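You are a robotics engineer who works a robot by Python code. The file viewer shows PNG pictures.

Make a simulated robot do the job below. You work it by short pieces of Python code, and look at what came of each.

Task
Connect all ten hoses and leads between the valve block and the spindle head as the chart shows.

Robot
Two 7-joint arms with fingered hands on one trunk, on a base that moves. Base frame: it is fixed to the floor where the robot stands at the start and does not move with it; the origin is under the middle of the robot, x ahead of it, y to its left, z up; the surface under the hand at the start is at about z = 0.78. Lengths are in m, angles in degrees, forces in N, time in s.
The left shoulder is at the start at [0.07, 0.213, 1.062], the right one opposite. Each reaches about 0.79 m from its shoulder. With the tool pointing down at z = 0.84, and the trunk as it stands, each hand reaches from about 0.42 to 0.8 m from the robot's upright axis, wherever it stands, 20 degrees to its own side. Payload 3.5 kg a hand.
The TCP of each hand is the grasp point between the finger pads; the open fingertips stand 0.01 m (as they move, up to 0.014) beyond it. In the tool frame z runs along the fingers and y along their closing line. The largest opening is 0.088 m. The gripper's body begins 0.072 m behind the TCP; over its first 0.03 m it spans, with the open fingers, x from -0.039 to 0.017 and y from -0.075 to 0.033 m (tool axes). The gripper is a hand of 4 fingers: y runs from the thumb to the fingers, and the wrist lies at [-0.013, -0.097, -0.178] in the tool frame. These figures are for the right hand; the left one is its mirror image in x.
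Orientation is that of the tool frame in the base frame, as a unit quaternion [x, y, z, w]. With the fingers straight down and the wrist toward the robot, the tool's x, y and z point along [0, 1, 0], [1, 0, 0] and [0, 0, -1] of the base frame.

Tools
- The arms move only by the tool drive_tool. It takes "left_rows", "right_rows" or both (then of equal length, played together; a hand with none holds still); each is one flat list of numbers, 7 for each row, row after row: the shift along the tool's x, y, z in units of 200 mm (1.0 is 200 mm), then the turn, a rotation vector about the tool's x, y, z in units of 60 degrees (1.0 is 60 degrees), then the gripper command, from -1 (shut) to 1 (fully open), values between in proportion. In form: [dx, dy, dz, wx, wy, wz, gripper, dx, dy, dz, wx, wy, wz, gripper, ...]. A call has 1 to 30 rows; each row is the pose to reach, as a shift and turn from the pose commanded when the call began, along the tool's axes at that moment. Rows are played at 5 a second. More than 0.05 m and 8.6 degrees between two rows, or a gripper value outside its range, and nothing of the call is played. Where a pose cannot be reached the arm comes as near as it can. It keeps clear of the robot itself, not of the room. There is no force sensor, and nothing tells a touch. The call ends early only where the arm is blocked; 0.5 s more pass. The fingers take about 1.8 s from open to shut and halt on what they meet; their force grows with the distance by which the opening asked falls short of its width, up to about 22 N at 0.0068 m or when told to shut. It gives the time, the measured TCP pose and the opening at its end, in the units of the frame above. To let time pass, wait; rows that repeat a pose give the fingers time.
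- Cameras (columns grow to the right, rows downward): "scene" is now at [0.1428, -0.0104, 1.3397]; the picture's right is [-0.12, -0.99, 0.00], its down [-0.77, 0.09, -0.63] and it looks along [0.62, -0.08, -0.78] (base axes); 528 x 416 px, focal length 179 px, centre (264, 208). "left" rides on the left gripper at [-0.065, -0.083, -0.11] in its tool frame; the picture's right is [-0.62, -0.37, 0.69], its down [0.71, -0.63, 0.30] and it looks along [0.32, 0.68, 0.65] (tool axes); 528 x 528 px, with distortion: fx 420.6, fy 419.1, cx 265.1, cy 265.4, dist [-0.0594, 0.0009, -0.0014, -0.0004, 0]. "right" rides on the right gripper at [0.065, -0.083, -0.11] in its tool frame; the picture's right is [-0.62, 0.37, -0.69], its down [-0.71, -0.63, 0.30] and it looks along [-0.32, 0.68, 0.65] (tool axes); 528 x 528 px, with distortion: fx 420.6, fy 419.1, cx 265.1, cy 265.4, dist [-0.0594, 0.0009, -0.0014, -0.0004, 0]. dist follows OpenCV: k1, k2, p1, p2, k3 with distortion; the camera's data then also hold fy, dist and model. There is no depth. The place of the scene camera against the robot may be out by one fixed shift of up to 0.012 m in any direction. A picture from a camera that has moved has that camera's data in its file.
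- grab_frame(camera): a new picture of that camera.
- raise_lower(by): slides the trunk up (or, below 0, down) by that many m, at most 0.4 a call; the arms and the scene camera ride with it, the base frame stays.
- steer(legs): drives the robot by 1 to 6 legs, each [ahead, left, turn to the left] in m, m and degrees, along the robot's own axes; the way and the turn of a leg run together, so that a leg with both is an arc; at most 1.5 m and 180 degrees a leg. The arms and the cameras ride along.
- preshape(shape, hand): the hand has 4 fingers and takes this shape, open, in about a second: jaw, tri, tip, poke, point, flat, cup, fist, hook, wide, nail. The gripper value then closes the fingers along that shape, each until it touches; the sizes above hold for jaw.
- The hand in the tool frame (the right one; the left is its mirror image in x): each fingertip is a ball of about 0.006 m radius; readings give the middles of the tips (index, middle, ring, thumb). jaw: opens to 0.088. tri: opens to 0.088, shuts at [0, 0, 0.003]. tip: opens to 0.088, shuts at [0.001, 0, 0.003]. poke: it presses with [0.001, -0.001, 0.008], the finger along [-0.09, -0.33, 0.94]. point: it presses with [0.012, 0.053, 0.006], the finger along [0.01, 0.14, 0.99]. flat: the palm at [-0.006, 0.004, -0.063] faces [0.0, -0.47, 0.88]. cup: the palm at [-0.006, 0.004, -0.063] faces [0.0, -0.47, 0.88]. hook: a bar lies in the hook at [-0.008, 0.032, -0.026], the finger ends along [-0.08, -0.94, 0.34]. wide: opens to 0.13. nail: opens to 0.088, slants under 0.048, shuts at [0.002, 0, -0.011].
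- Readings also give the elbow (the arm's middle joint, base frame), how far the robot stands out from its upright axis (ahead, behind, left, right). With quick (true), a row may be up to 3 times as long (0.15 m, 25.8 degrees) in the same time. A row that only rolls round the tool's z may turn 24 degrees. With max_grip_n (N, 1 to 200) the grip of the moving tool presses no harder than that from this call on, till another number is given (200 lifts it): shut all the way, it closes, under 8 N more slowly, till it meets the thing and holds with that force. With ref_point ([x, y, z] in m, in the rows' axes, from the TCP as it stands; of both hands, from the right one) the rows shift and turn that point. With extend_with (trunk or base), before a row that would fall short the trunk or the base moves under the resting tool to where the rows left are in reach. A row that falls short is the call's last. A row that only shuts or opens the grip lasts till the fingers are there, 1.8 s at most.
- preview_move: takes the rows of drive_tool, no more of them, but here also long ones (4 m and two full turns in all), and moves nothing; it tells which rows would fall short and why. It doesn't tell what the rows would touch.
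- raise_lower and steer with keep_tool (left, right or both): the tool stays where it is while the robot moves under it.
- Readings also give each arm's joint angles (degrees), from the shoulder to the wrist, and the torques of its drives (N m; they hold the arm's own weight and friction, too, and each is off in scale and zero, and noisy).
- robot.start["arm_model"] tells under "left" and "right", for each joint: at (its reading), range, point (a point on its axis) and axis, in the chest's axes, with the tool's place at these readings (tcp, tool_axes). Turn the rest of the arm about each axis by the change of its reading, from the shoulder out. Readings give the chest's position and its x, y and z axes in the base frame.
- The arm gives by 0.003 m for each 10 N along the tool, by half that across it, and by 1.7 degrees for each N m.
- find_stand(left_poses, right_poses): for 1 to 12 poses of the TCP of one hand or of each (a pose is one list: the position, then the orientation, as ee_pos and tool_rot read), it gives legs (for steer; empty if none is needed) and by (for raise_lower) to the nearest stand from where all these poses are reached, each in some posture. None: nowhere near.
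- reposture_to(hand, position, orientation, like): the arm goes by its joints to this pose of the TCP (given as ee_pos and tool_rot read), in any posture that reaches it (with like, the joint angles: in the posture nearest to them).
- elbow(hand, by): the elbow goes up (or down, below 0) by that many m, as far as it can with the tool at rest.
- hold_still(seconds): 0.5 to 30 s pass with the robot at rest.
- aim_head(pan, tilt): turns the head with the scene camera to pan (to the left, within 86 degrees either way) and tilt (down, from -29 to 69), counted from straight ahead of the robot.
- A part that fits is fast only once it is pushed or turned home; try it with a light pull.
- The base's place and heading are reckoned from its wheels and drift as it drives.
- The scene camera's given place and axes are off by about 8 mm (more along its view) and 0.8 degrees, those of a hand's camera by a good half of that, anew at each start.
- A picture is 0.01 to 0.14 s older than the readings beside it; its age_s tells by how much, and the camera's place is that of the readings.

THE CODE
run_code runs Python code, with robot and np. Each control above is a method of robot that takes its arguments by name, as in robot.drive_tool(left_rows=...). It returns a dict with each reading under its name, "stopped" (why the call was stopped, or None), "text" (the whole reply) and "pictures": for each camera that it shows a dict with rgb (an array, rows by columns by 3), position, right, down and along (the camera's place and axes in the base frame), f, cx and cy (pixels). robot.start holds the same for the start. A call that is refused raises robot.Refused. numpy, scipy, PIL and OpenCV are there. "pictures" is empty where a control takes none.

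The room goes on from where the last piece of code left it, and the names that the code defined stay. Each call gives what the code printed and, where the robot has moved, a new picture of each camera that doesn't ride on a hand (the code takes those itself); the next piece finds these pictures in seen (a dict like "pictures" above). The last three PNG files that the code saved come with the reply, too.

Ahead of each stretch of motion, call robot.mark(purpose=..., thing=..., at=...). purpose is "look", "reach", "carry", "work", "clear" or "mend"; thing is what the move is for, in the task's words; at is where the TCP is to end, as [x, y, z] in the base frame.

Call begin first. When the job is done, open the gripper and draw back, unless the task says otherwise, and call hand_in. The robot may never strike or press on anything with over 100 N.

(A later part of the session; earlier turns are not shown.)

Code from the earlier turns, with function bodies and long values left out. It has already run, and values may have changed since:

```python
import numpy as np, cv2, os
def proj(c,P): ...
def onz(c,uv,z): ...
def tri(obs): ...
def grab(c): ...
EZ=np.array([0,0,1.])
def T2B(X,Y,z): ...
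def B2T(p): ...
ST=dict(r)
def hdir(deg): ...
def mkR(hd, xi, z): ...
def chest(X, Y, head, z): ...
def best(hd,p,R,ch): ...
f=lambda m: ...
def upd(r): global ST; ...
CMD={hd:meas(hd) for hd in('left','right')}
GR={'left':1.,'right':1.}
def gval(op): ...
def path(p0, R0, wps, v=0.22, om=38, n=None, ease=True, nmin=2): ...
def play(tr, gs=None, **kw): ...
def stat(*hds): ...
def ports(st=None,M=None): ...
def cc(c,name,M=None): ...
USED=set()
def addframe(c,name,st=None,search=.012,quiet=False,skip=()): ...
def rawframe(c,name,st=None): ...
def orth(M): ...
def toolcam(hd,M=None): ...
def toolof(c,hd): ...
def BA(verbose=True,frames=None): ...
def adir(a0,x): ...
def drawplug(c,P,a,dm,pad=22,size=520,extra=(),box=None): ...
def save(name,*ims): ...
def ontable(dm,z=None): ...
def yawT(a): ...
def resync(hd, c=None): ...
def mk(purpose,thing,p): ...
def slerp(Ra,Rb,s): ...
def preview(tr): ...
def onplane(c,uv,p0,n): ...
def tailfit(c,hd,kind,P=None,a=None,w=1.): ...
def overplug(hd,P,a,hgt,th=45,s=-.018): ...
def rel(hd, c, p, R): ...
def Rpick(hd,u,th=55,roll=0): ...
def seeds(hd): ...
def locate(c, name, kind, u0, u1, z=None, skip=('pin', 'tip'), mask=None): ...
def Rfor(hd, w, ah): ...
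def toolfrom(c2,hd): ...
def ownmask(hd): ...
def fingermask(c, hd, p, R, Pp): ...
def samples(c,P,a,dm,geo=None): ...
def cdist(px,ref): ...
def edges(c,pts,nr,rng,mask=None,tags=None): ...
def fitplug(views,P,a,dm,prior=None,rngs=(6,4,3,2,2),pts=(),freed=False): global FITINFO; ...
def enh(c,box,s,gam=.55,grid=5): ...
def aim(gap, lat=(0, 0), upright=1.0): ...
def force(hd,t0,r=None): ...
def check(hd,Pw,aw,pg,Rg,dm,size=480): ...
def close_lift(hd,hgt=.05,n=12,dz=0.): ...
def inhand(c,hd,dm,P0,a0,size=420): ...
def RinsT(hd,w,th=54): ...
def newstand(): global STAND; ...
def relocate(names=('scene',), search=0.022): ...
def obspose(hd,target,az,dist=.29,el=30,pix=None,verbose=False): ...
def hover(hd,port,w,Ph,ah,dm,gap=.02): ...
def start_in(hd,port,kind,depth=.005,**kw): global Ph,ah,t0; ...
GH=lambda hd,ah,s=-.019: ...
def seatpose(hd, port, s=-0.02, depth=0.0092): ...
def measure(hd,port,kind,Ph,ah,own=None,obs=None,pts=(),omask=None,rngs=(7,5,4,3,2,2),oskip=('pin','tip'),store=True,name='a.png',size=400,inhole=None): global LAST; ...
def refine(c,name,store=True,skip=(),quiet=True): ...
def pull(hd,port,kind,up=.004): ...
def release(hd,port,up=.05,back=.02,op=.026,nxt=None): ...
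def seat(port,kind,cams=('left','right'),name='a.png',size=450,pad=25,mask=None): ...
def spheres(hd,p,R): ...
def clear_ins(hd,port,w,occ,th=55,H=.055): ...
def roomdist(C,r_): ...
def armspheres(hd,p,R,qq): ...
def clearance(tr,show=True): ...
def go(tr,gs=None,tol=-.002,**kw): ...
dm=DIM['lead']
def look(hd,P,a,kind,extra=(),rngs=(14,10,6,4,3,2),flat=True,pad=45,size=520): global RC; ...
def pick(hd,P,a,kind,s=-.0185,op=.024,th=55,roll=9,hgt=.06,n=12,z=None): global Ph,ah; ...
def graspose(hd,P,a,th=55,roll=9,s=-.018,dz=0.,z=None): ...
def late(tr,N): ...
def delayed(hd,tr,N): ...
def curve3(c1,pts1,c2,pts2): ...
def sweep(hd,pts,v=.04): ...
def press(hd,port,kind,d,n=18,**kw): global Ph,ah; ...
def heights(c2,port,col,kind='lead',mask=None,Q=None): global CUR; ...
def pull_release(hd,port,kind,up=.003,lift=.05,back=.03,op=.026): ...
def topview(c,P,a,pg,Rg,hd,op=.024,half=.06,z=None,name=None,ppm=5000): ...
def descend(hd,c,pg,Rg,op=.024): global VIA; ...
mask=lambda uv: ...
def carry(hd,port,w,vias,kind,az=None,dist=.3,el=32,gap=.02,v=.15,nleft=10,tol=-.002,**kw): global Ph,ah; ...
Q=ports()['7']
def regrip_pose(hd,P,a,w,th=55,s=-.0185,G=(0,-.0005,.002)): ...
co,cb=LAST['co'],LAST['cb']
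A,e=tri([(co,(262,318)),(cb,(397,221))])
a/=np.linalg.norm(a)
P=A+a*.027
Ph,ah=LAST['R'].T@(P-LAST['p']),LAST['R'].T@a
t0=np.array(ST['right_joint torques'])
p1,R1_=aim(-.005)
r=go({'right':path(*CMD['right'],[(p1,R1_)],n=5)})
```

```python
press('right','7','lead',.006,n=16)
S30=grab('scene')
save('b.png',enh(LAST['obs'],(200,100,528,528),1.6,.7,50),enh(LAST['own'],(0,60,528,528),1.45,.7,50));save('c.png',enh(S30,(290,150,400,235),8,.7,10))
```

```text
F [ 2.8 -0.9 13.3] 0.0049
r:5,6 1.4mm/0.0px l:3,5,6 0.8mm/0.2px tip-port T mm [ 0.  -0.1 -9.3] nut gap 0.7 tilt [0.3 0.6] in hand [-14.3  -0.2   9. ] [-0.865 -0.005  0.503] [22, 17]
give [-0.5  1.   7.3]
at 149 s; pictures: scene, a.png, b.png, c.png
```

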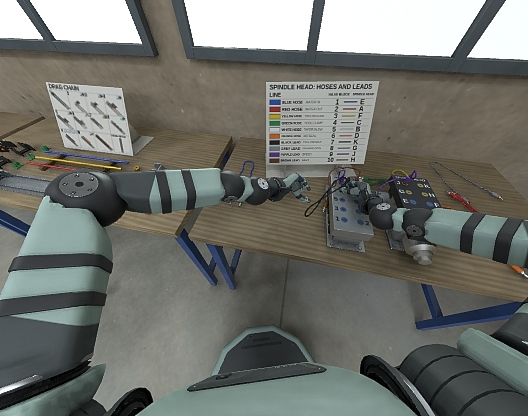

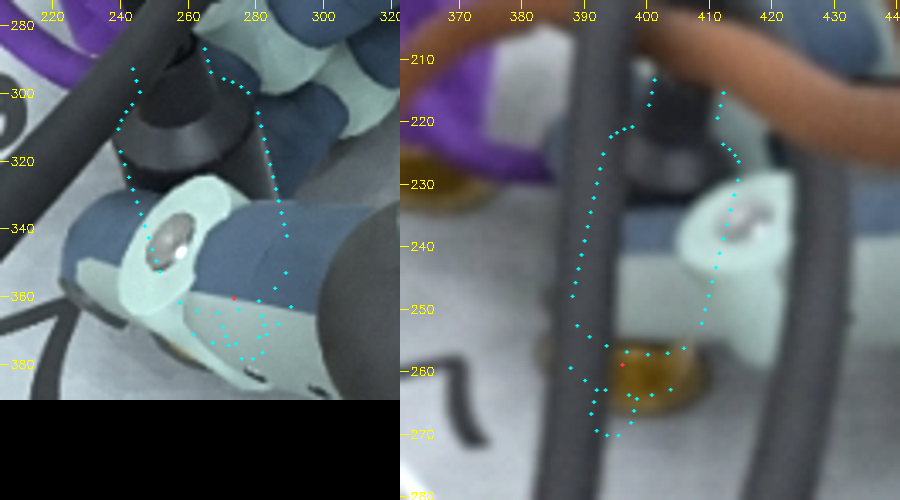

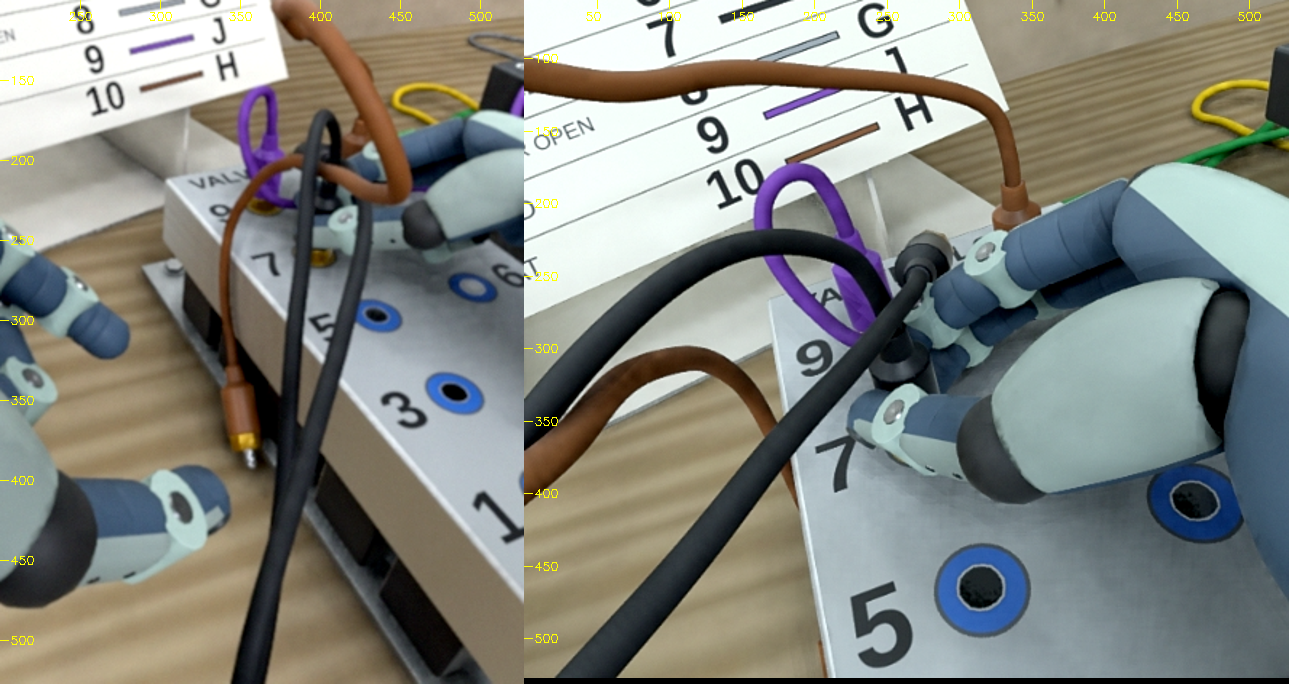

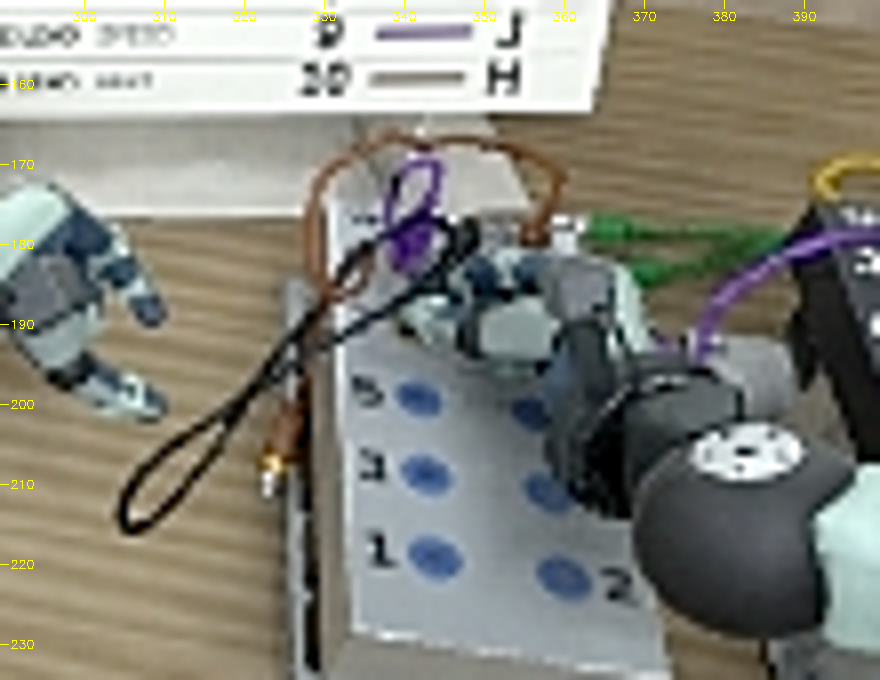

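```python
p1,R1_=CMD['right'];p2=p1.copy();p2[2]=LAST['p'][2]+.005;mk('work','black lead in port 7, light pull',p2)
r=play({'right':path(p1,R1_,[(p2,R1_)],n=3)});print('pull F',force('right',t0))
USED.add('7');w_=hdir(yawT(R1_[:,2]));p3=p2-w_*.06+[0,0,.06];mk('clear','black plug in port 7',p3)
r=go({'right':[(p2,R1_)]*2+path(p2,R1_,[(p2-w_*.025+[0,0,.004],R1_),(p3,R1_)],v=.08)},{'right':[gval(.024)]},tol=-.02)
V=seat('7','lead',name=None);S31=grab('scene');L31=grab('left');R31=grab('right')
save('b.png',enh(L31,(200,100,528,528),1.6,.7,50),enh(R31,(0,160,400,528),1.8,.7,50));save('c.png',enh(S31,(280,150,400,245),7,.7,10))
```

```text
pull F [-1.   0.7 -1.2]
rows 10 near: {'r-valve': (8, 0), 'r-plugs': (3, 0)}
l:3,5,6,8 1.1mm/0.0px r:5,6 0.9mm/0.1px 7 nut gap 2.7 tilt [4.  2.7] [25, 39]
at 154 s; pictures: scene, b.png, c.png
```

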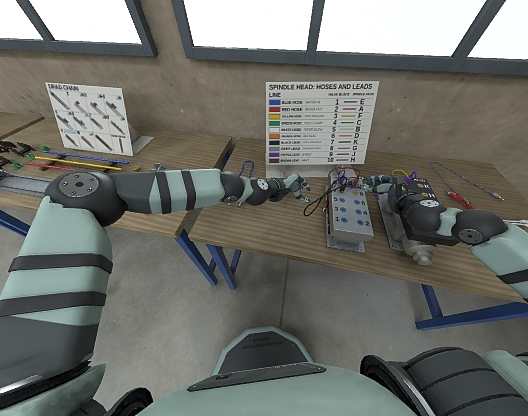

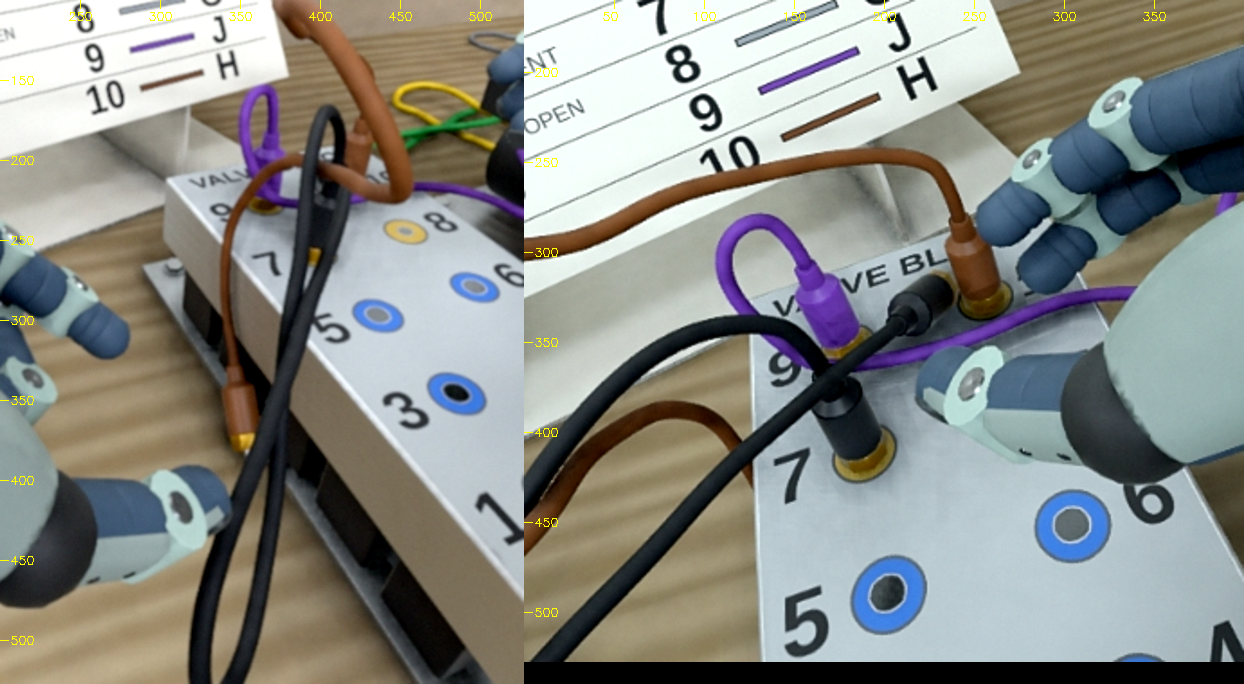

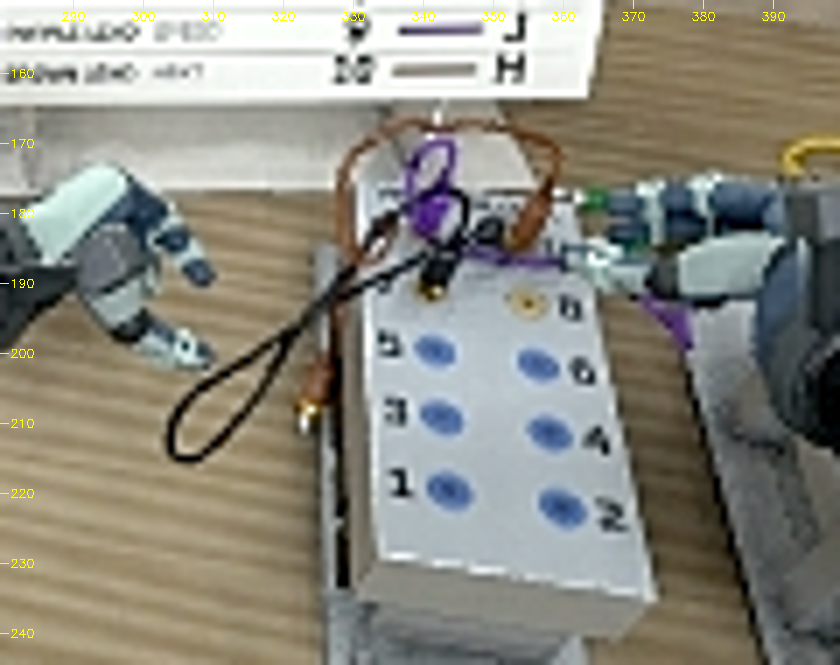

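```python
cL=refine(L31,'left',False);cR=refine(R31,'right',False);cS=cc(S31,'scene');Q=ports()['7']
P,a=fitplug([(cR,lambda uv:uv[:,1]<392,['pin','tip','rear','relief'])],Q+[0,0,.001],-EZ,dm,lambda P,a:np.r_[(P-Q)[:2]/.0002,(P[2]-Q[2])/.004,(a+EZ)/.02],rngs=(3,3,2,2));print('gap',P[2]-Q[2],FITINFO)
im=drawplug(cR,P,a,dm,14,500,extra=[Q])
for nm,ob in [('black2 rear',[(cR,(212,335)),(cS,(347.5,183.3))]),('brown2 ring',[(cL,(349,372)),(cS,(323.5,207.3))]),('brown2 rear',[(cL,(348,339)),(cS,(325.3,202.5))]),('black loop end',[(cL,(335,535)),(cS,(306,215))])]:
    p,e=tri(ob);print(nm,B2T(p),np.round(e[0],4))
print(np.array([B2T(c) for c in curve3(cS,[(338,187),(330,191.5),(323,197)],cR,[(200,345),(160,383),(100,438),(50,487),(12,526)])]))
print(np.array([B2T(c) for c in curve3(cS,[(340,177.5),(334,183),(329,189),(322,196)],cR,[(165,365),(150,345),(130,340),(80,352),(40,385),(2,432)])]))
save('a.png',im,L31['rgb'])
```

```text
l:3,5,6,8 1.1mm/0.1px r:5,6 0.8mm/0.1px gap 0.000831087481235615 [24]
black2 rear [0.6543 0.306  0.8698] 0.0014
brown2 ring [0.589  0.3739 0.7859] 0.0003
brown2 rear [0.6021 0.3702 0.8038] 0.0019
black loop end [0.4694 0.4534 0.8718] 0.0021
[[0.5814 0.3568 0.909 ]
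 [0.5551 0.3847 0.9109]
 [0.5648 0.4007 0.8806]]
[[0.5955 0.3589 0.9388]
 [0.6772 0.3459 0.8407]
 [0.701  0.3525 0.7962]
 [0.5871 0.4016 0.8866]]
at 154 s; pictures: a.png
```

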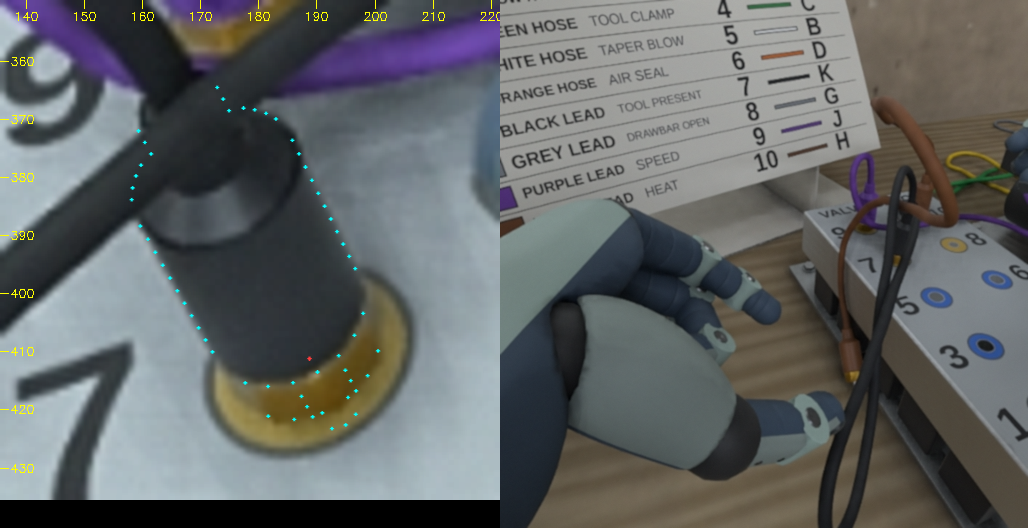

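```python
save('a.png',enh(L31,(290,90,490,528),2.6,.7,20),enh(R31,(0,230,280,528),3.4,.7,20))
```

```text
at 154 s; pictures: a.png
```

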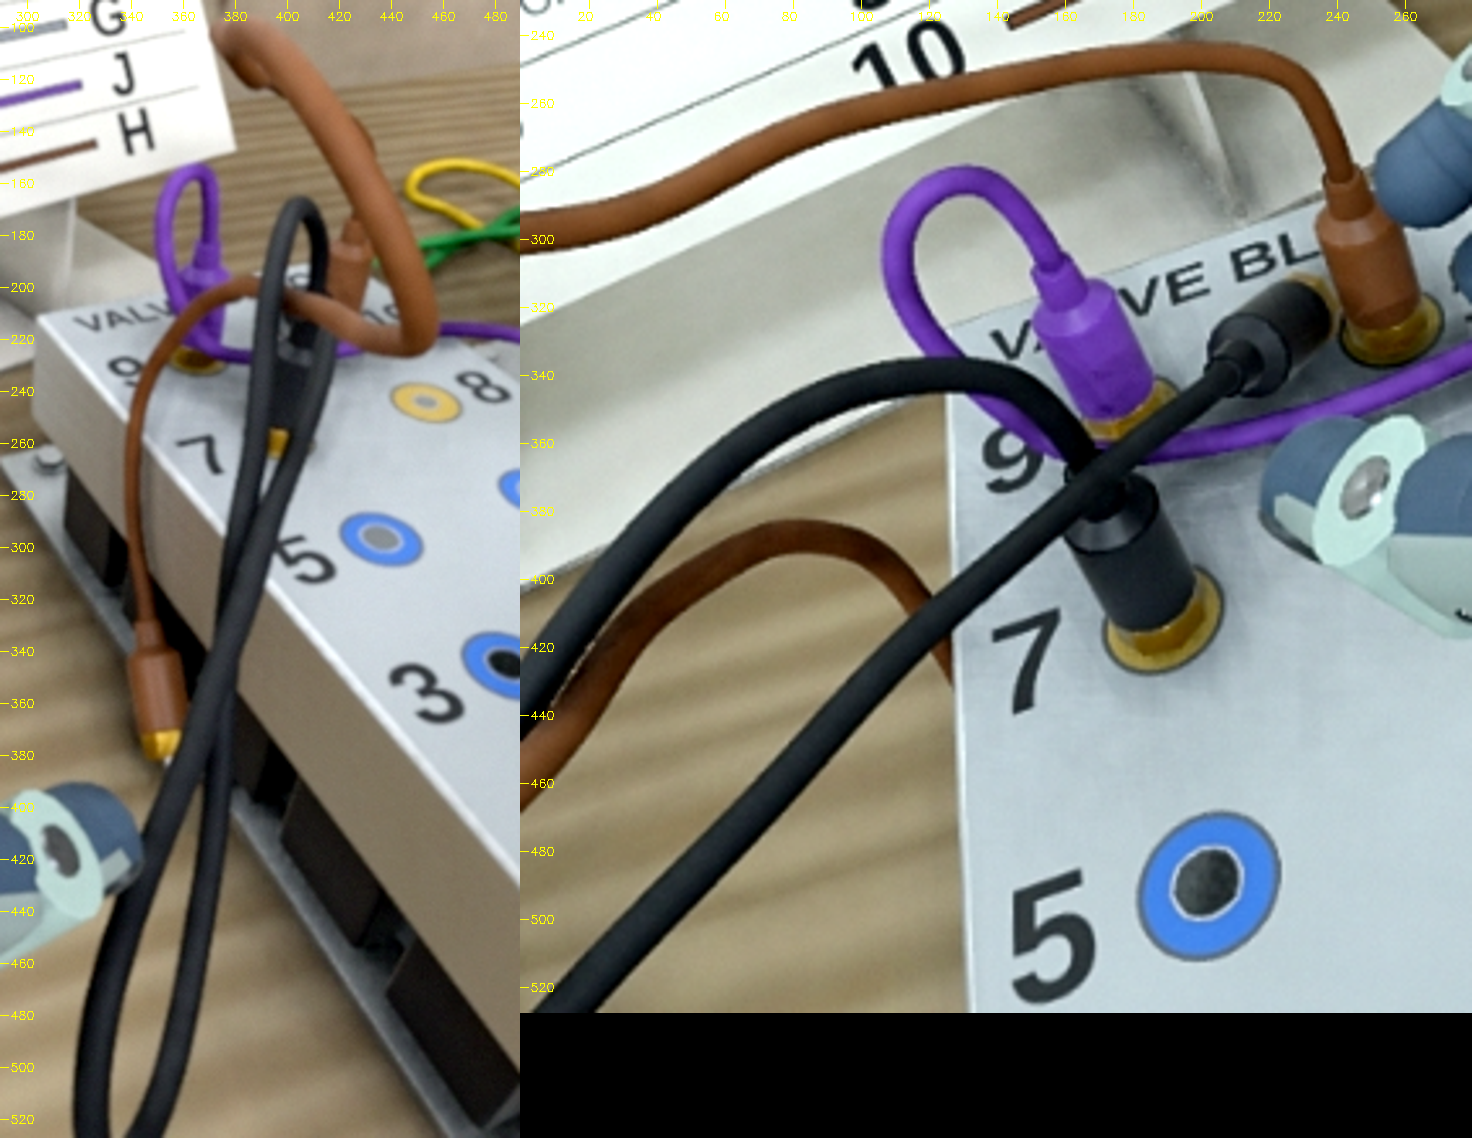

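```python
s2L=[(415,215),(413,235),(402,270),(390,300),(378,340),(364,380),(348,420),(333,460),(325,495),(325,526)]
s1L=[(411,190),(404,169),(396,185),(389,230),(384,270),(377,320),(374,370),(370,420),(362,480),(347,524)]
pp=lambda C:print(np.array([B2T(c) for c in C]).round(3))
pp(curve3(cR,[(160,379),(130,403),(100,433),(50,487),(14,526)],cL,s2L))
pp(curve3(cR,[(150,347),(120,339),(80,352),(40,388),(2,435)],cL,s1L))
bL=[(376,100),(398,118),(420,155),(440,190),(451,215),(440,222),(415,212),(390,200),(365,207),(345,240),(340,290),(346,330)]
pp(curve3(cS,[(335,168.5),(330,172),(328.8,178),(330,185),(331.5,187)],cL,bL[:7]))
pp(curve3(cR,[(2,458),(40,410),(80,387),(105,395)],cL,bL[4:]))
pp(curve3(cR,[(2,298),(60,280),(120,258),(190,246)],cS,[(328.8,178),(330,172),(335,168.5),(342,167),(352,168.5),(359,173)]))
print(B2T(CMD['left'][0]),CMD['left'][1])
```

```text
[[0.608 0.331 0.901]
 [0.595 0.343 0.909]
 [0.582 0.353 0.913]
 [0.563 0.37  0.917]
 [0.553 0.38  0.919]]
[[0.617 0.33  0.914]
 [0.618 0.341 0.924]
 [0.603 0.351 0.938]
 [0.589 0.364 0.939]
 [0.575 0.376 0.938]]
[[0.579 0.389 0.984]
 [0.548 0.407 0.993]
 [0.527 0.41  0.987]
 [0.516 0.402 0.972]
 [0.524 0.394 0.958]]
[[0.585 0.394 0.913]
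 [0.59  0.371 0.927]
 [0.603 0.36  0.919]
 [0.596 0.35  0.917]]
[[0.556 0.335 1.001]
 [0.578 0.332 0.987]
 [0.624 0.326 0.96 ]
 [0.688 0.302 0.913]]
[0.5103 0.4604 0.9253] [[ 0.234   0.9602 -0.1526]
 [ 0.6067 -0.2668 -0.7488]
 [-0.7597  0.0826 -0.645 ]]
at 154 s; pictures: none, as the robot has not moved
```

```python
CUR='brown'
zt_=T2B(-.3,-.95,-.08);zt_/=np.linalg.norm(zt_);xi=EZ-zt_*zt_[2];xi/=np.linalg.norm(xi);Re=mkR('left',xi,zt_);print(B2T(Re[:,1]))
B3=T2B(.517,.403,.973);pe=B3-zt_*.04
mk('mend','brown lead',pe)
r=go({'left':path(*CMD['left'],[(T2B(.515,.465,.955),slerp(CMD['left'][1],Re,.6)),(pe,Re)],v=.1)},{'left':[gval(.045)]});stat('left')
L32=grab('left');S32=grab('scene');R32=grab('right')
save('a.png',enh(L32,(150,60,528,528),1.7,.7,20),enh(S32,(280,145,380,235),7,.7,10))
```

```text
[ 0.9536 -0.3011  0.    ]
rows 8 near: {}
left T [0.5304 0.4405 0.9773] err mm [ 1.3 -0.6  1.1] deg 0.38 open 0.0443 q [85.9, 5.9, 77.6, 61.5, -10.4, -31.6, -2.5] elb [0.24 0.8  1.03]
at 156 s; pictures: scene, a.png
```

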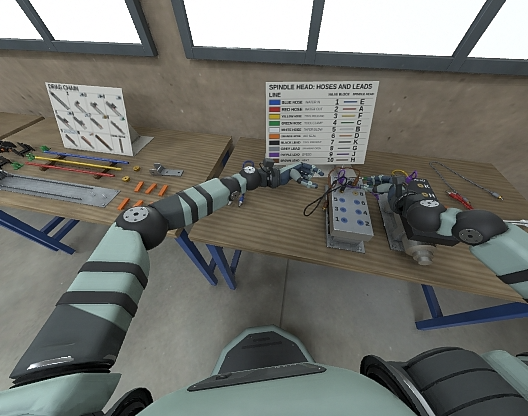

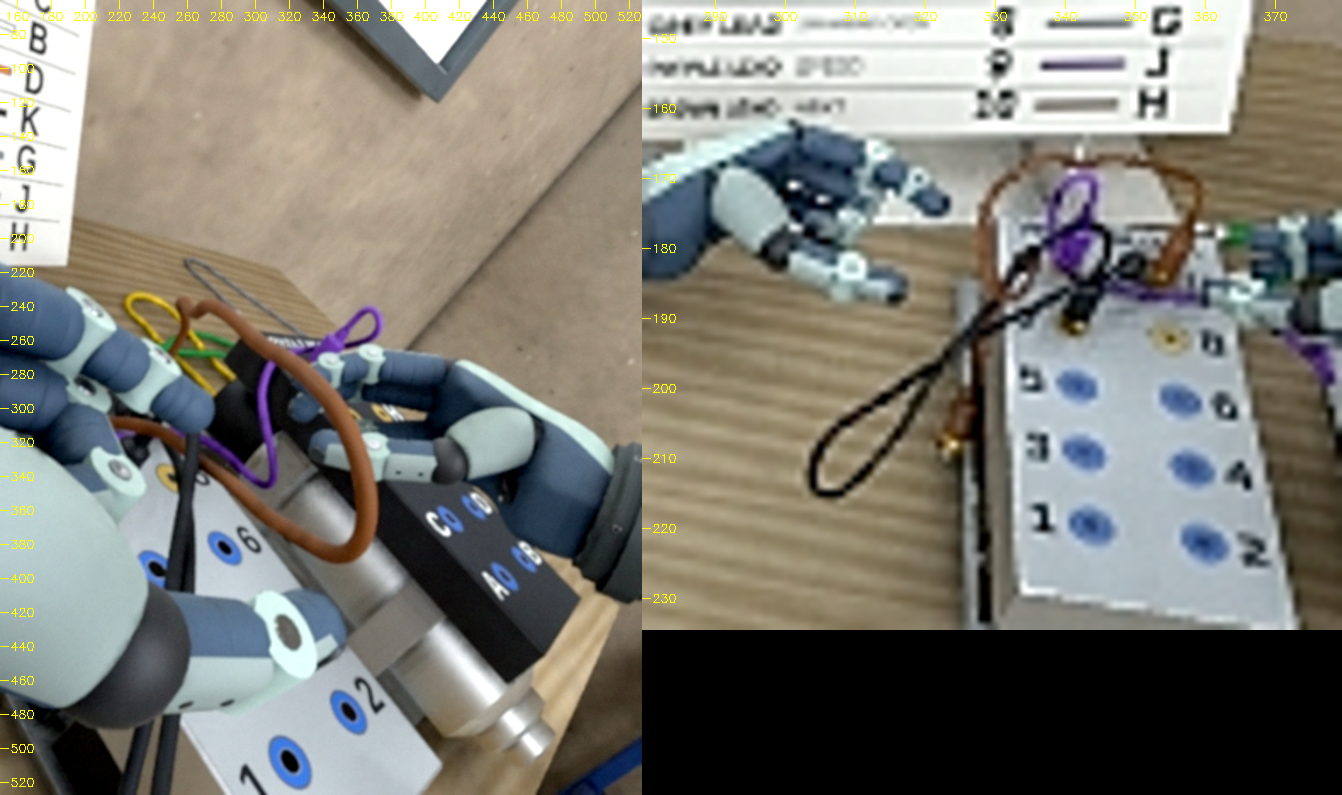

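```python
cL2=refine(L32,'left',False)
b2=[(272,240),(300,260),(335,287),(358,315),(366,355),(360,380),(345,387),(320,375),(290,350),(260,327),(235,312)]
C1=curve3(cL2,b2,cL,bL[:9]);C2=curve3(cL2,b2,cS,[(345,167),(335,168.5),(330,172),(328.5,178),(329.3,184),(331,187),(334,184),(336,181)])
p,R=toolfrom(cL2,'left')
for c1,c2 in zip(C1,C2):print(B2T(c1).round(3),B2T(c2).round(3),(R.T@(c2-p)*1e3).round())
```

```text
l:1,2,5,6,C 1.3mm/0.4px [0.611 0.361 0.968] [0.612 0.359 0.968] [  3. 102.  54.]
[0.573 0.391 0.984] [0.571 0.394 0.986] [-13.  52.  31.]
[0.542 0.413 0.996] [0.544 0.408 0.994] [-21.  22.  25.]
[0.527 0.418 0.997] [0.529 0.411 0.994] [-21.   7.  27.]
[0.515 0.415 0.987] [0.52  0.391 0.977] [-6.  4. 50.]
[0.512 0.407 0.975] [0.513 0.402 0.973] [-1. -6. 42.]
[0.512 0.42  0.975] [0.516 0.398 0.964] [ 8. -1. 47.]
[0.52  0.427 0.974] [0.528 0.394 0.955] [17. 11. 48.]
[0.558 0.359 0.931] [0.55  0.384 0.945] [26. 35. 51.]
[0.585 0.353 0.92 ] [0.575 0.374 0.933] [38. 62. 54.]
[0.597 0.368 0.923] [0.581 0.397 0.941] [32. 61. 30.]
at 156 s; pictures: none, as the robot has not moved
```

```python
p0,R0_=CMD['left'];p1=p0+R0_@np.array([0,-.002,.058])
mk('mend','brown lead',p1)
r=go({'left':path(p0,R0_,[(p1,R0_)],v=.08)})
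p2=T2B(.525,.43,1.07)
mk('mend','brown lead, drawn out from under the black',p2)
r=go({'left':[(p1,R0_)]*5+path(p1,R0_,[(p1+T2B(-.005,.01,.03),R0_),(p2,R0_)],v=.07)},{'left':[gval(.0015)]},max_grip_n=4);print(r['left_opening'],r['left_fingertips'])
L33=grab('left');S33=grab('scene');R33=grab('right')
save('a.png',enh(L33,(100,150,528,528),1.4,.7,50),enh(S33,(280,120,380,235),5.5,.7,10),enh(R33,(0,100,300,528),1.4,.7,50))
```

```text
rows 6 near: {}
rows 15 near: {}
0.0 [[-0.0005, 0.0045, 0.0031], [0.007, -0.003, -0.046], [0.021, -0.0044, -0.0516], [-0.0003, -0.005, 0.002]]
at 164 s; pictures: scene, a.png
```

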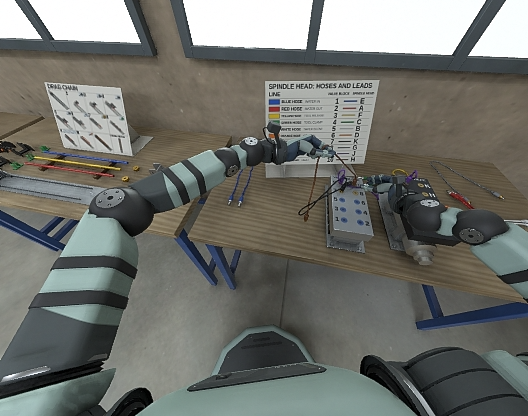

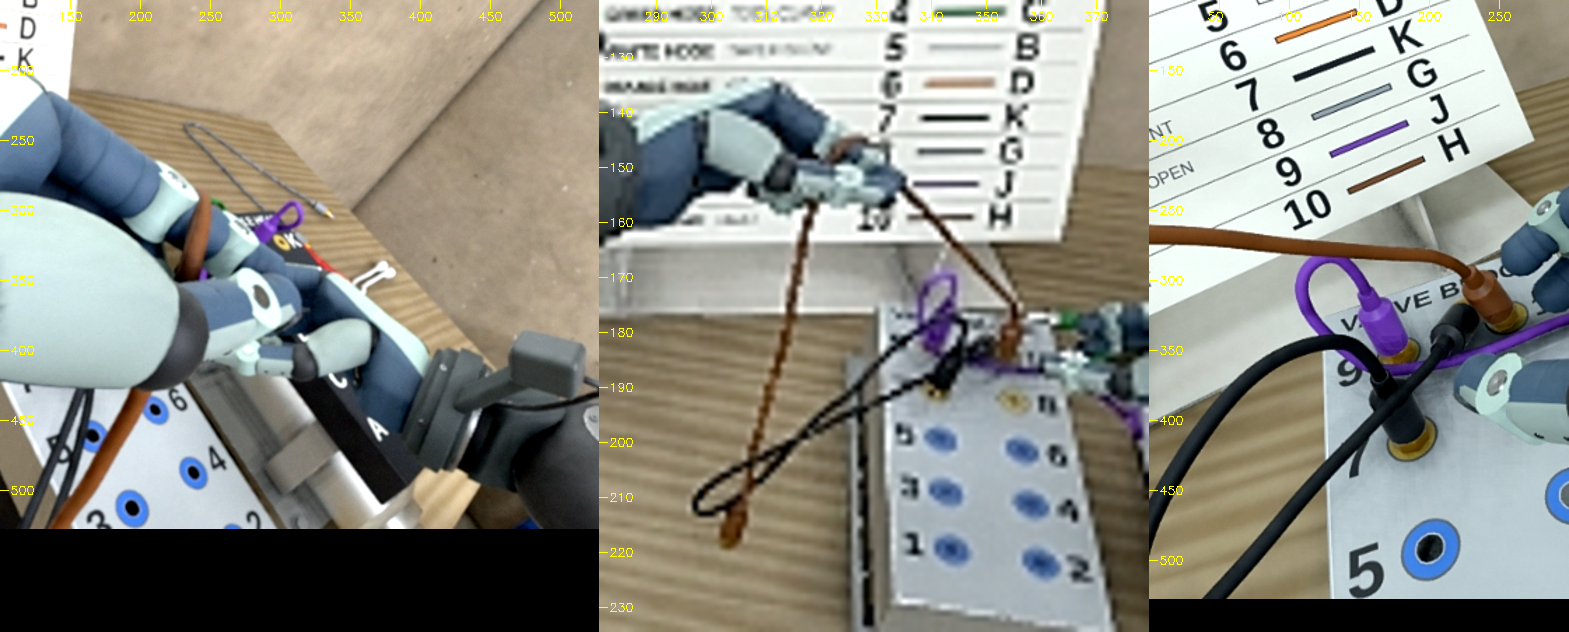

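```python
p0,R0_=CMD['left'];p2=T2B(.525,.42,1.135)
mk('mend','brown lead, drawn out from under the black',p2)
r=go({'left':path(p0,R0_,[(p2,R0_)],v=.06)});r=upd(robot.hold_still(seconds=1.0))
L34=grab('left');S34=grab('scene');R34=grab('right')
save('a.png',enh(L34,(0,250,400,528),1.4,.7,50),enh(S34,(280,100,380,235),5,.7,10),enh(R34,(0,100,300,528),1.4,.7,50))
```

```text
rows 8 near: {}
at 168 s; pictures: scene, a.png
```

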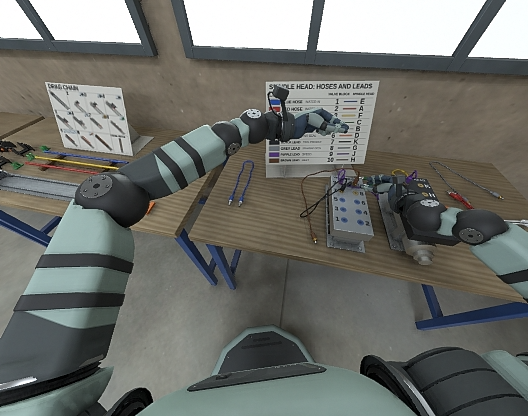

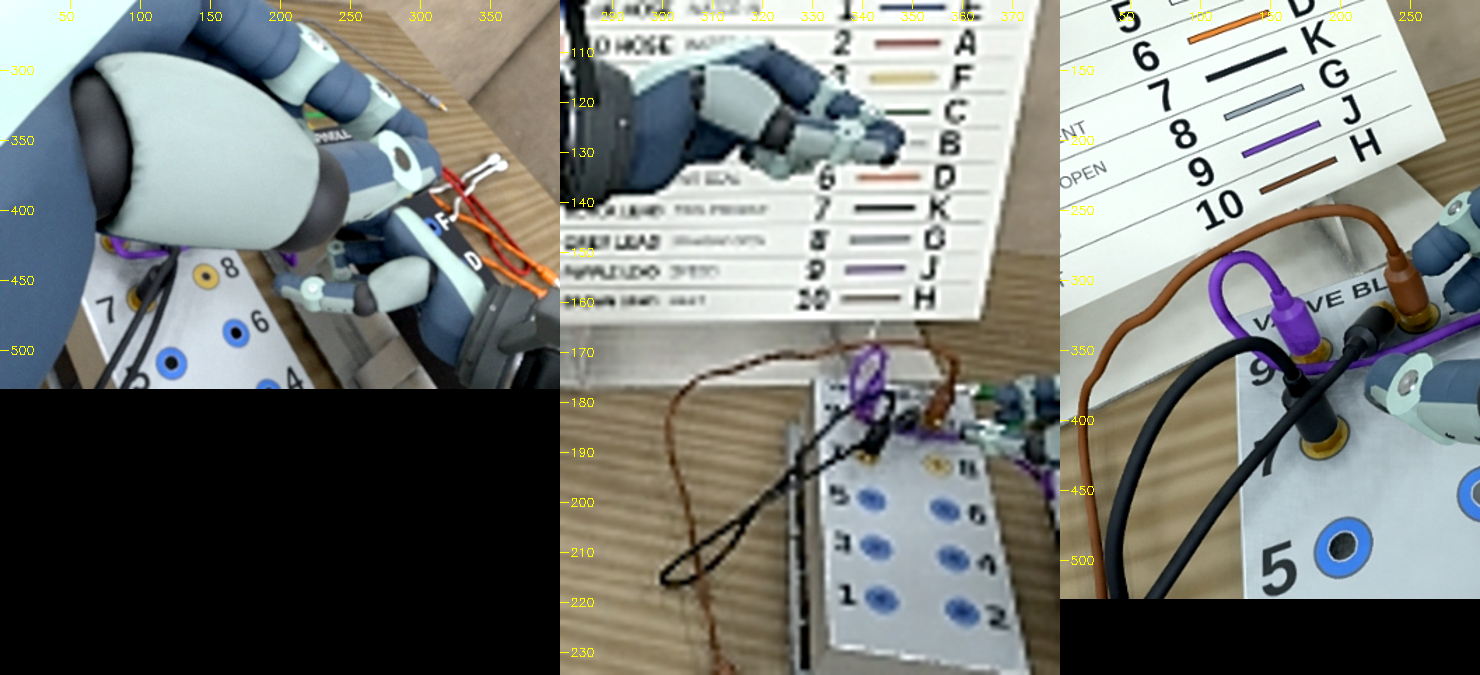

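```python
CUR='black'
cS=cc(S34,'scene');print([B2T(onz(cS,(301.5,215),z)) for z in(.84,.86,.88)])
def Rdown(hd,yaw,lean=0):
    y=hdir(yaw);z=-EZ*np.cos(np.radians(lean))+y*np.sin(np.radians(lean));y=y-z*(y@z);y/=np.linalg.norm(y);return np.array([np.cross(y,z),y,z]).T
Rp=Rdown('left',-50,10);p1=T2B(.465,.485,.94)
mk('mend','black lead',p1)
r=go({'left':path(*CMD['left'],[(T2B(.48,.475,1.02),slerp(CMD['left'][1],Rp,.7)),(p1,Rp)],v=.18)},{'left':[gval(.05)]});stat('left')
L35=grab('left');S35=grab('scene')
save('a.png',enh(L35,(128,128,528,528),1.8,.7,20),enh(S35,(270,165,350,255),8,.7,10))
```

```text
[array([0.4914, 0.4624, 0.84  ]), array([0.4759, 0.4645, 0.86  ]), array([0.4604, 0.4667, 0.88  ])]
rows 14 near: {}
left T [0.4649 0.4861 0.9417] err mm [-0.1  1.1  1.7] deg 0.31 open 0.0503 q [131.8, 0.1, 48.3, 93.9, 4.1, -10.2, -45.4] elb [0.19 0.75 1.24]
at 171 s; pictures: scene, a.png
```

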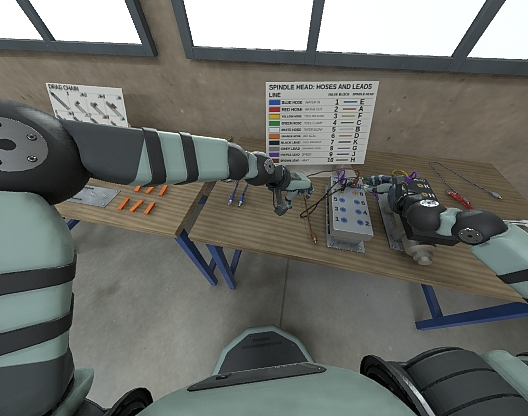

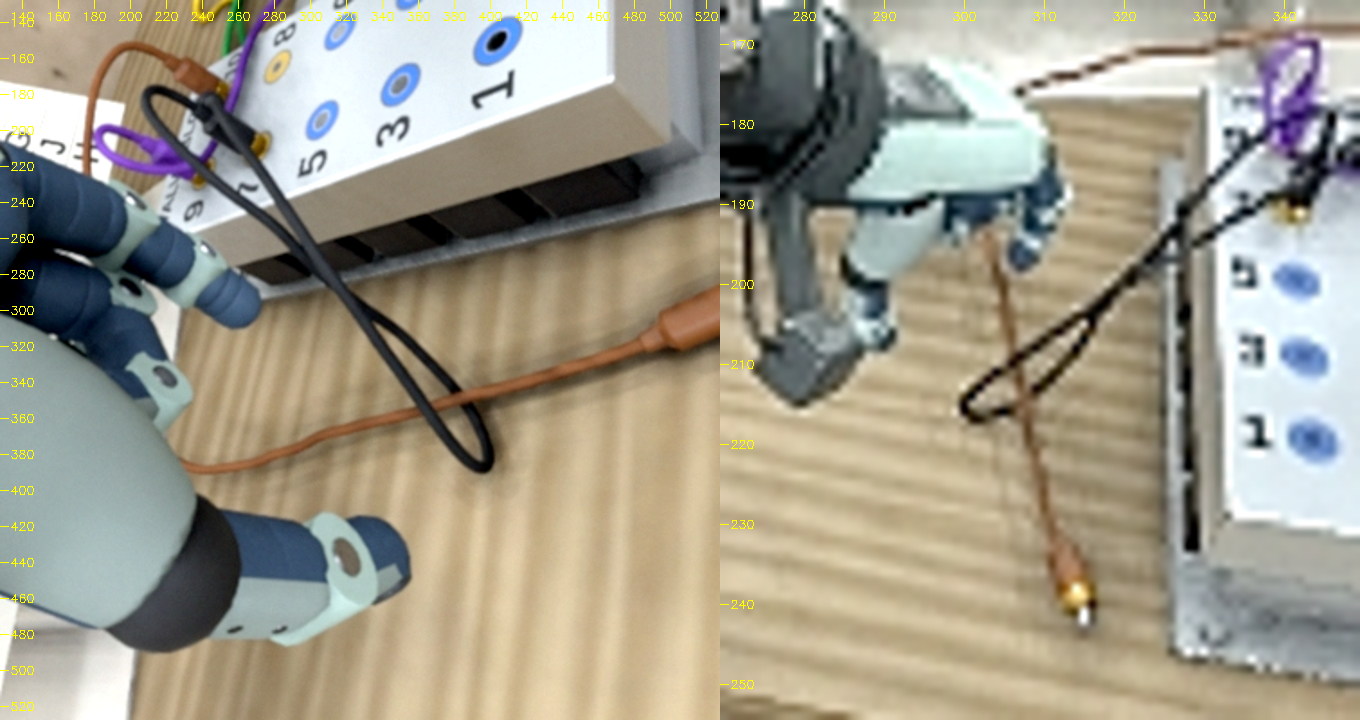

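```python
cL=refine(L35,'left',False);cS=cc(S35,'scene');R35=grab('right');cR=refine(R35,'right',False)
t2=[(268,216),(285,245),(305,275),(325,298),(345,325),(365,352),(385,378),(397,386)]
t1=[(213,178),(222,200),(255,228),(290,258),(320,290),(350,315),(380,342),(397,370)]
print('loose');pp(curve3(cL,t2,cS,[(341,187),(335,191),(328,195),(320,201),(312,206),(305,211.5),(300.5,215),(302,216.5)]))
print('fixed');pp(curve3(cL,t1,cS,[(344,177),(338,180),(330,188),(322,198),(316,205),(311,212),(305,216),(302,216.5)]))
save('a.png',R35['rgb'])
print(B2T(onz(cL,(497,311),.7885)),B2T(onz(cS,(314,238.5),.7885)),B2T(onz(cS,(312,233),.7885)))
```

```text
l:1,2,3,4,5,6,8 1.1mm/0.1px r:5,6 0.3mm/0.0px loose
[[0.562 0.374 0.897]
 [0.566 0.385 0.875]
 [0.57  0.395 0.848]
 [0.546 0.417 0.848]
 [0.534 0.434 0.838]
 [0.532 0.445 0.818]
 [0.529 0.458 0.798]
 [0.558 0.45  0.744]]
fixed
[[0.543 0.385 0.952]
 [0.573 0.375 0.928]
 [0.557 0.391 0.908]
 [0.549 0.402 0.881]
 [0.554 0.409 0.845]
 [0.55  0.417 0.817]
 [0.536 0.432 0.798]
 [0.524 0.451 0.793]]
[0.4597 0.4145 0.7885] [0.4388 0.4071 0.7885] [0.4597 0.4146 0.7885]
at 171 s; pictures: a.png
```

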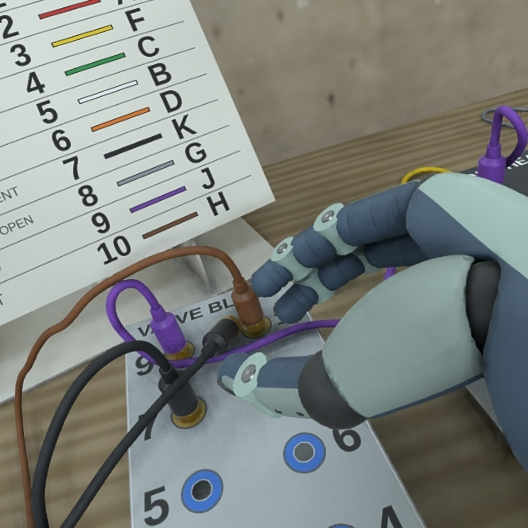

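```python
for st in [(-.04,.48,17.5,1.06),(-.04,.48,45,1.06),(-.04,.48,60,1.06),(0,.65,30,1.06),(0,.7,17,1.06),(-.05,.65,45,1.06),(.05,.7,0,1.06),(.05,.7,17,1.2),(-.1,.5,45,1.06)]:
    ch=chest(*st);g=lambda p,R:f(best('right',p,R,ch)[0])
    print(st,'brown',[g(T2B(.45,.411,.79),Rpick('right',u,55,9)) for u in(-161,-140,-120)],'left',f(best('left',T2B(.45,.411,.79),Rpick('left',-161,55,9),ch)[0]),f(best('left',T2B(.45,.411,.79),Rpick('left',-161,90,0),ch)[0]))
```

```text
(-0.04, 0.48, 17.5, 1.06) brown ['  -', '  -', '  3'] left   -   -
(-0.04, 0.48, 45, 1.06) brown [' 27', ' 25', ' 20'] left   -   -
(-0.04, 0.48, 60, 1.06) brown [' 31', ' 20', '  9'] left   -   -
(0, 0.65, 30, 1.06) brown [' 29', ' 18', '  7'] left   -   -
(0, 0.7, 17, 1.06) brown [' 22', ' 22', ' 15'] left   -   -
(-0.05, 0.65, 45, 1.06) brown [' 32', ' 20', '  9'] left   -   -
(0.05, 0.7, 0, 1.06) brown ['  9', ' 10', ' 11'] left   -   -
(0.05, 0.7, 17, 1.2) brown [' 24', ' 21', ' 18'] left   -   -
(-0.1, 0.5, 45, 1.06) brown [' 28', ' 26', ' 26'] left   -   -
at 171 s; pictures: none, as the robot has not moved
```

```python
d_=T2B(.5,-.72,.48);d_/=np.linalg.norm(d_);C0_=T2B(.541,.424,.843)
def cablepose(hd,C,d,th=90):
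    e=-EZ+d*d[2];e/=np.linalg.norm(e);t=np.radians(th);R=mkR(hd,-d*np.sin(t)+e*np.cos(t),d*np.cos(t)+e*np.sin(t));return C-R@np.array([0,0,.0015]),R
pg,Rg=cablepose('right',C0_,d_,100);p1=pg-Rg[:,2]*.04;R0_=CMD['right'][1]
mk('mend','black lead',p1)
pr=path(*CMD['right'],[(T2B(.56,.32,.97),slerp(R0_,Rg,.4)),(p1+[0,0,.04],slerp(R0_,Rg,.9)),(p1,Rg)],v=.16)
pl_=path(*CMD['left'],[(T2B(.53,.74,1.03),slerp(CMD['left'][1],Rdown('left',-30,25),1))],n=9)
r=go({'right':[CMD['right']]*2+pr,'left':pl_},{'right':[gval(.02)],'left':[gval(.033)]});stat()
R36=grab('right');S36=grab('scene');cR=refine(R36,'right',False)
A=enh(R36,(0,130,400,528),2,.7,20)
for s_ in(-.02,0,.02):
    u=proj(cR,C0_+d_*s_);cv2.circle(A,(int(u[0]*2),int((u[1]-130)*2)),3,(255,0,0),-1)
save('a.png',A)
```

```text
rows 18 near: {}
left T [0.5317 0.7387 1.0312] err mm [ 1.7 -1.3  1.2] deg 0.09 open 0.0316 q [136.3, 29.5, 36.2, 90.4, -2.6, -14.2, -53.5] elb [0.11 0.89 1.24]
right T [0.5318 0.4362 0.882 ] err mm [-1.6  1.3 -0.3] deg 0.24 open 0.0202 q [134.7, 32.8, 40.5, 116.0, 48.3, 16.6, -38.7] elb [0.33 0.22 1.23]
r:5 0.5mm/0.0px
at 176 s; pictures: scene, a.png
```

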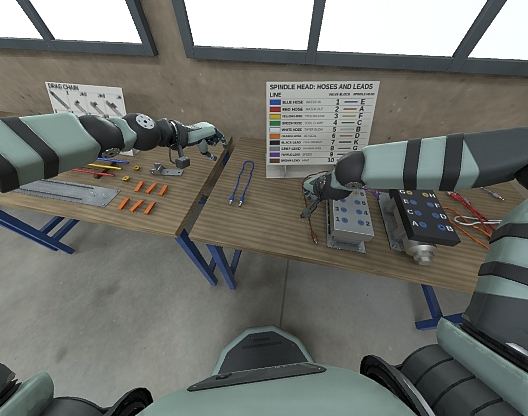

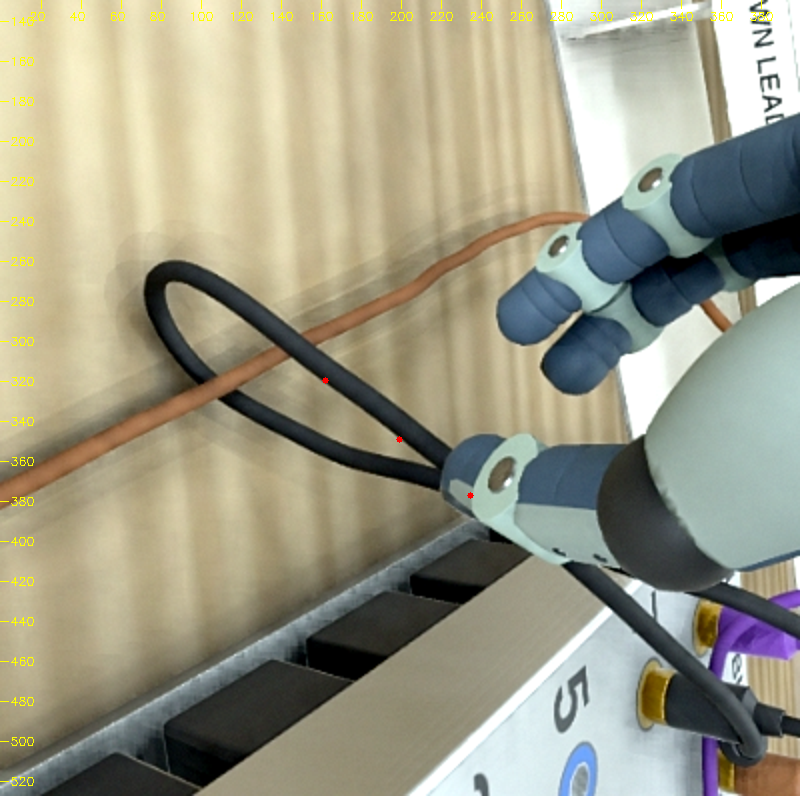

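```python
C3=curve3(cR,[(120,282),(145,301),(170,320),(200,343),(220,359)],cL,t2);pp(C3)
Cf=curve3(cR,[(110,326),(150,350),(190,364),(218,369)],cL,t1);pp(Cf)
d_=C3[-1]-C3[1];d_/=np.linalg.norm(d_);C0_=C3[1:].mean(0);print(B2T(C0_),B2T(d_),np.linalg.norm(Cf-C0_,axis=1))
```

```text
[[0.515 0.456 0.83 ]
 [0.52  0.448 0.836]
 [0.524 0.44  0.845]
 [0.53  0.43  0.853]
 [0.535 0.423 0.858]]
[[0.542 0.433 0.785]
 [0.555 0.418 0.797]
 [0.555 0.412 0.824]
 [0.545 0.415 0.848]]
[0.5275 0.4352 0.8478] [ 0.4002 -0.6907  0.6023] [0.064  0.0608 0.0432 0.0273]
at 176 s; pictures: none, as the robot has not moved
```

```python
pg,Rg=cablepose('right',C0_,d_,95);p,R=toolfrom(cR,'right');p1=CMD['right'][0]+pg-p;R1_=Rg@R.T@CMD['right'][1]
mk('mend','black lead',p1)
r=go({'right':path(*CMD['right'],[(p1-R1_[:,2]*.015,R1_),(p1,R1_)],v=.06)})
R37=grab('right');tc=toolcam('right');A=enh(R37,(170,250,350,430),3.5,.7,20)
for s_ in(-.02,-.01,0,.01,.02):
    u=proj(tc,Rg.T@(C0_+d_*s_-pg));cv2.circle(A,(int((u[0]-170+.5)*3.5),int((u[1]-250+.5)*3.5)),3,(255,0,0),-1)
save('a.png',A)
```

```text
rows 6 near: {}
at 177 s; pictures: scene, a.png
```

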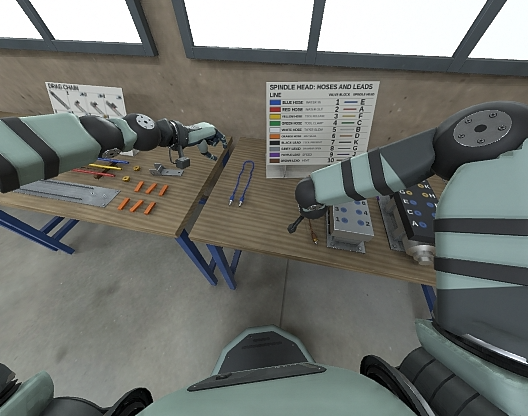

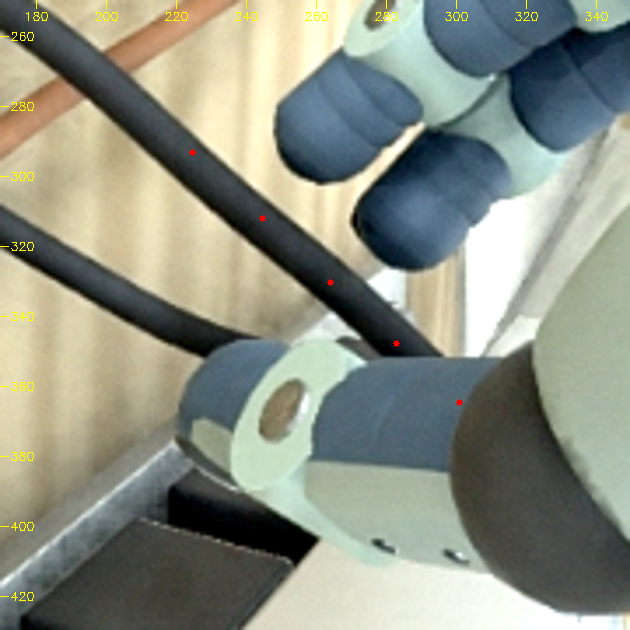

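```python
p0,R0_=CMD['right'];R2_=Rdown('right',40,12)
mk('mend','black lead',T2B(.52,.50,1.02))
r=go({'right':[(p0,R0_)]},{'right':[-1]},max_grip_n=7);print(r['right_opening'],r['right_fingertips'])
r=go({'right':path(p0,R0_,[(T2B(.515,.425,.94),slerp(R0_,R2_,.5)),(T2B(.515,.48,1.02),R2_)],v=.08)});print(r['right_opening'],r['right_fingertips'])
R38=grab('right');S38=grab('scene');L38=grab('left')
save('a.png',enh(R38,(0,130,528,528),1.3,.7,50),enh(L38,(200,0,528,400),1.3,.7,50),enh(S38,(270,150,370,250),5,.7,10))
```

```text
rows 1 near: {}
0.0 [[0.0085, 0.0021, 0.0025], [-0.0069, 0.0051, 0.0049], [-0.0217, -0.006, -0.0474], [0.0001, -0.0086, 0.0039]]
rows 14 near: {}
0.0 [[0.0068, -0.0006, 0.0018], [-0.0076, 0.0052, 0.0042], [-0.0208, -0.0039, -0.0551], [0.0004, -0.0073, 0.0041]]
at 182 s; pictures: scene, a.png
```

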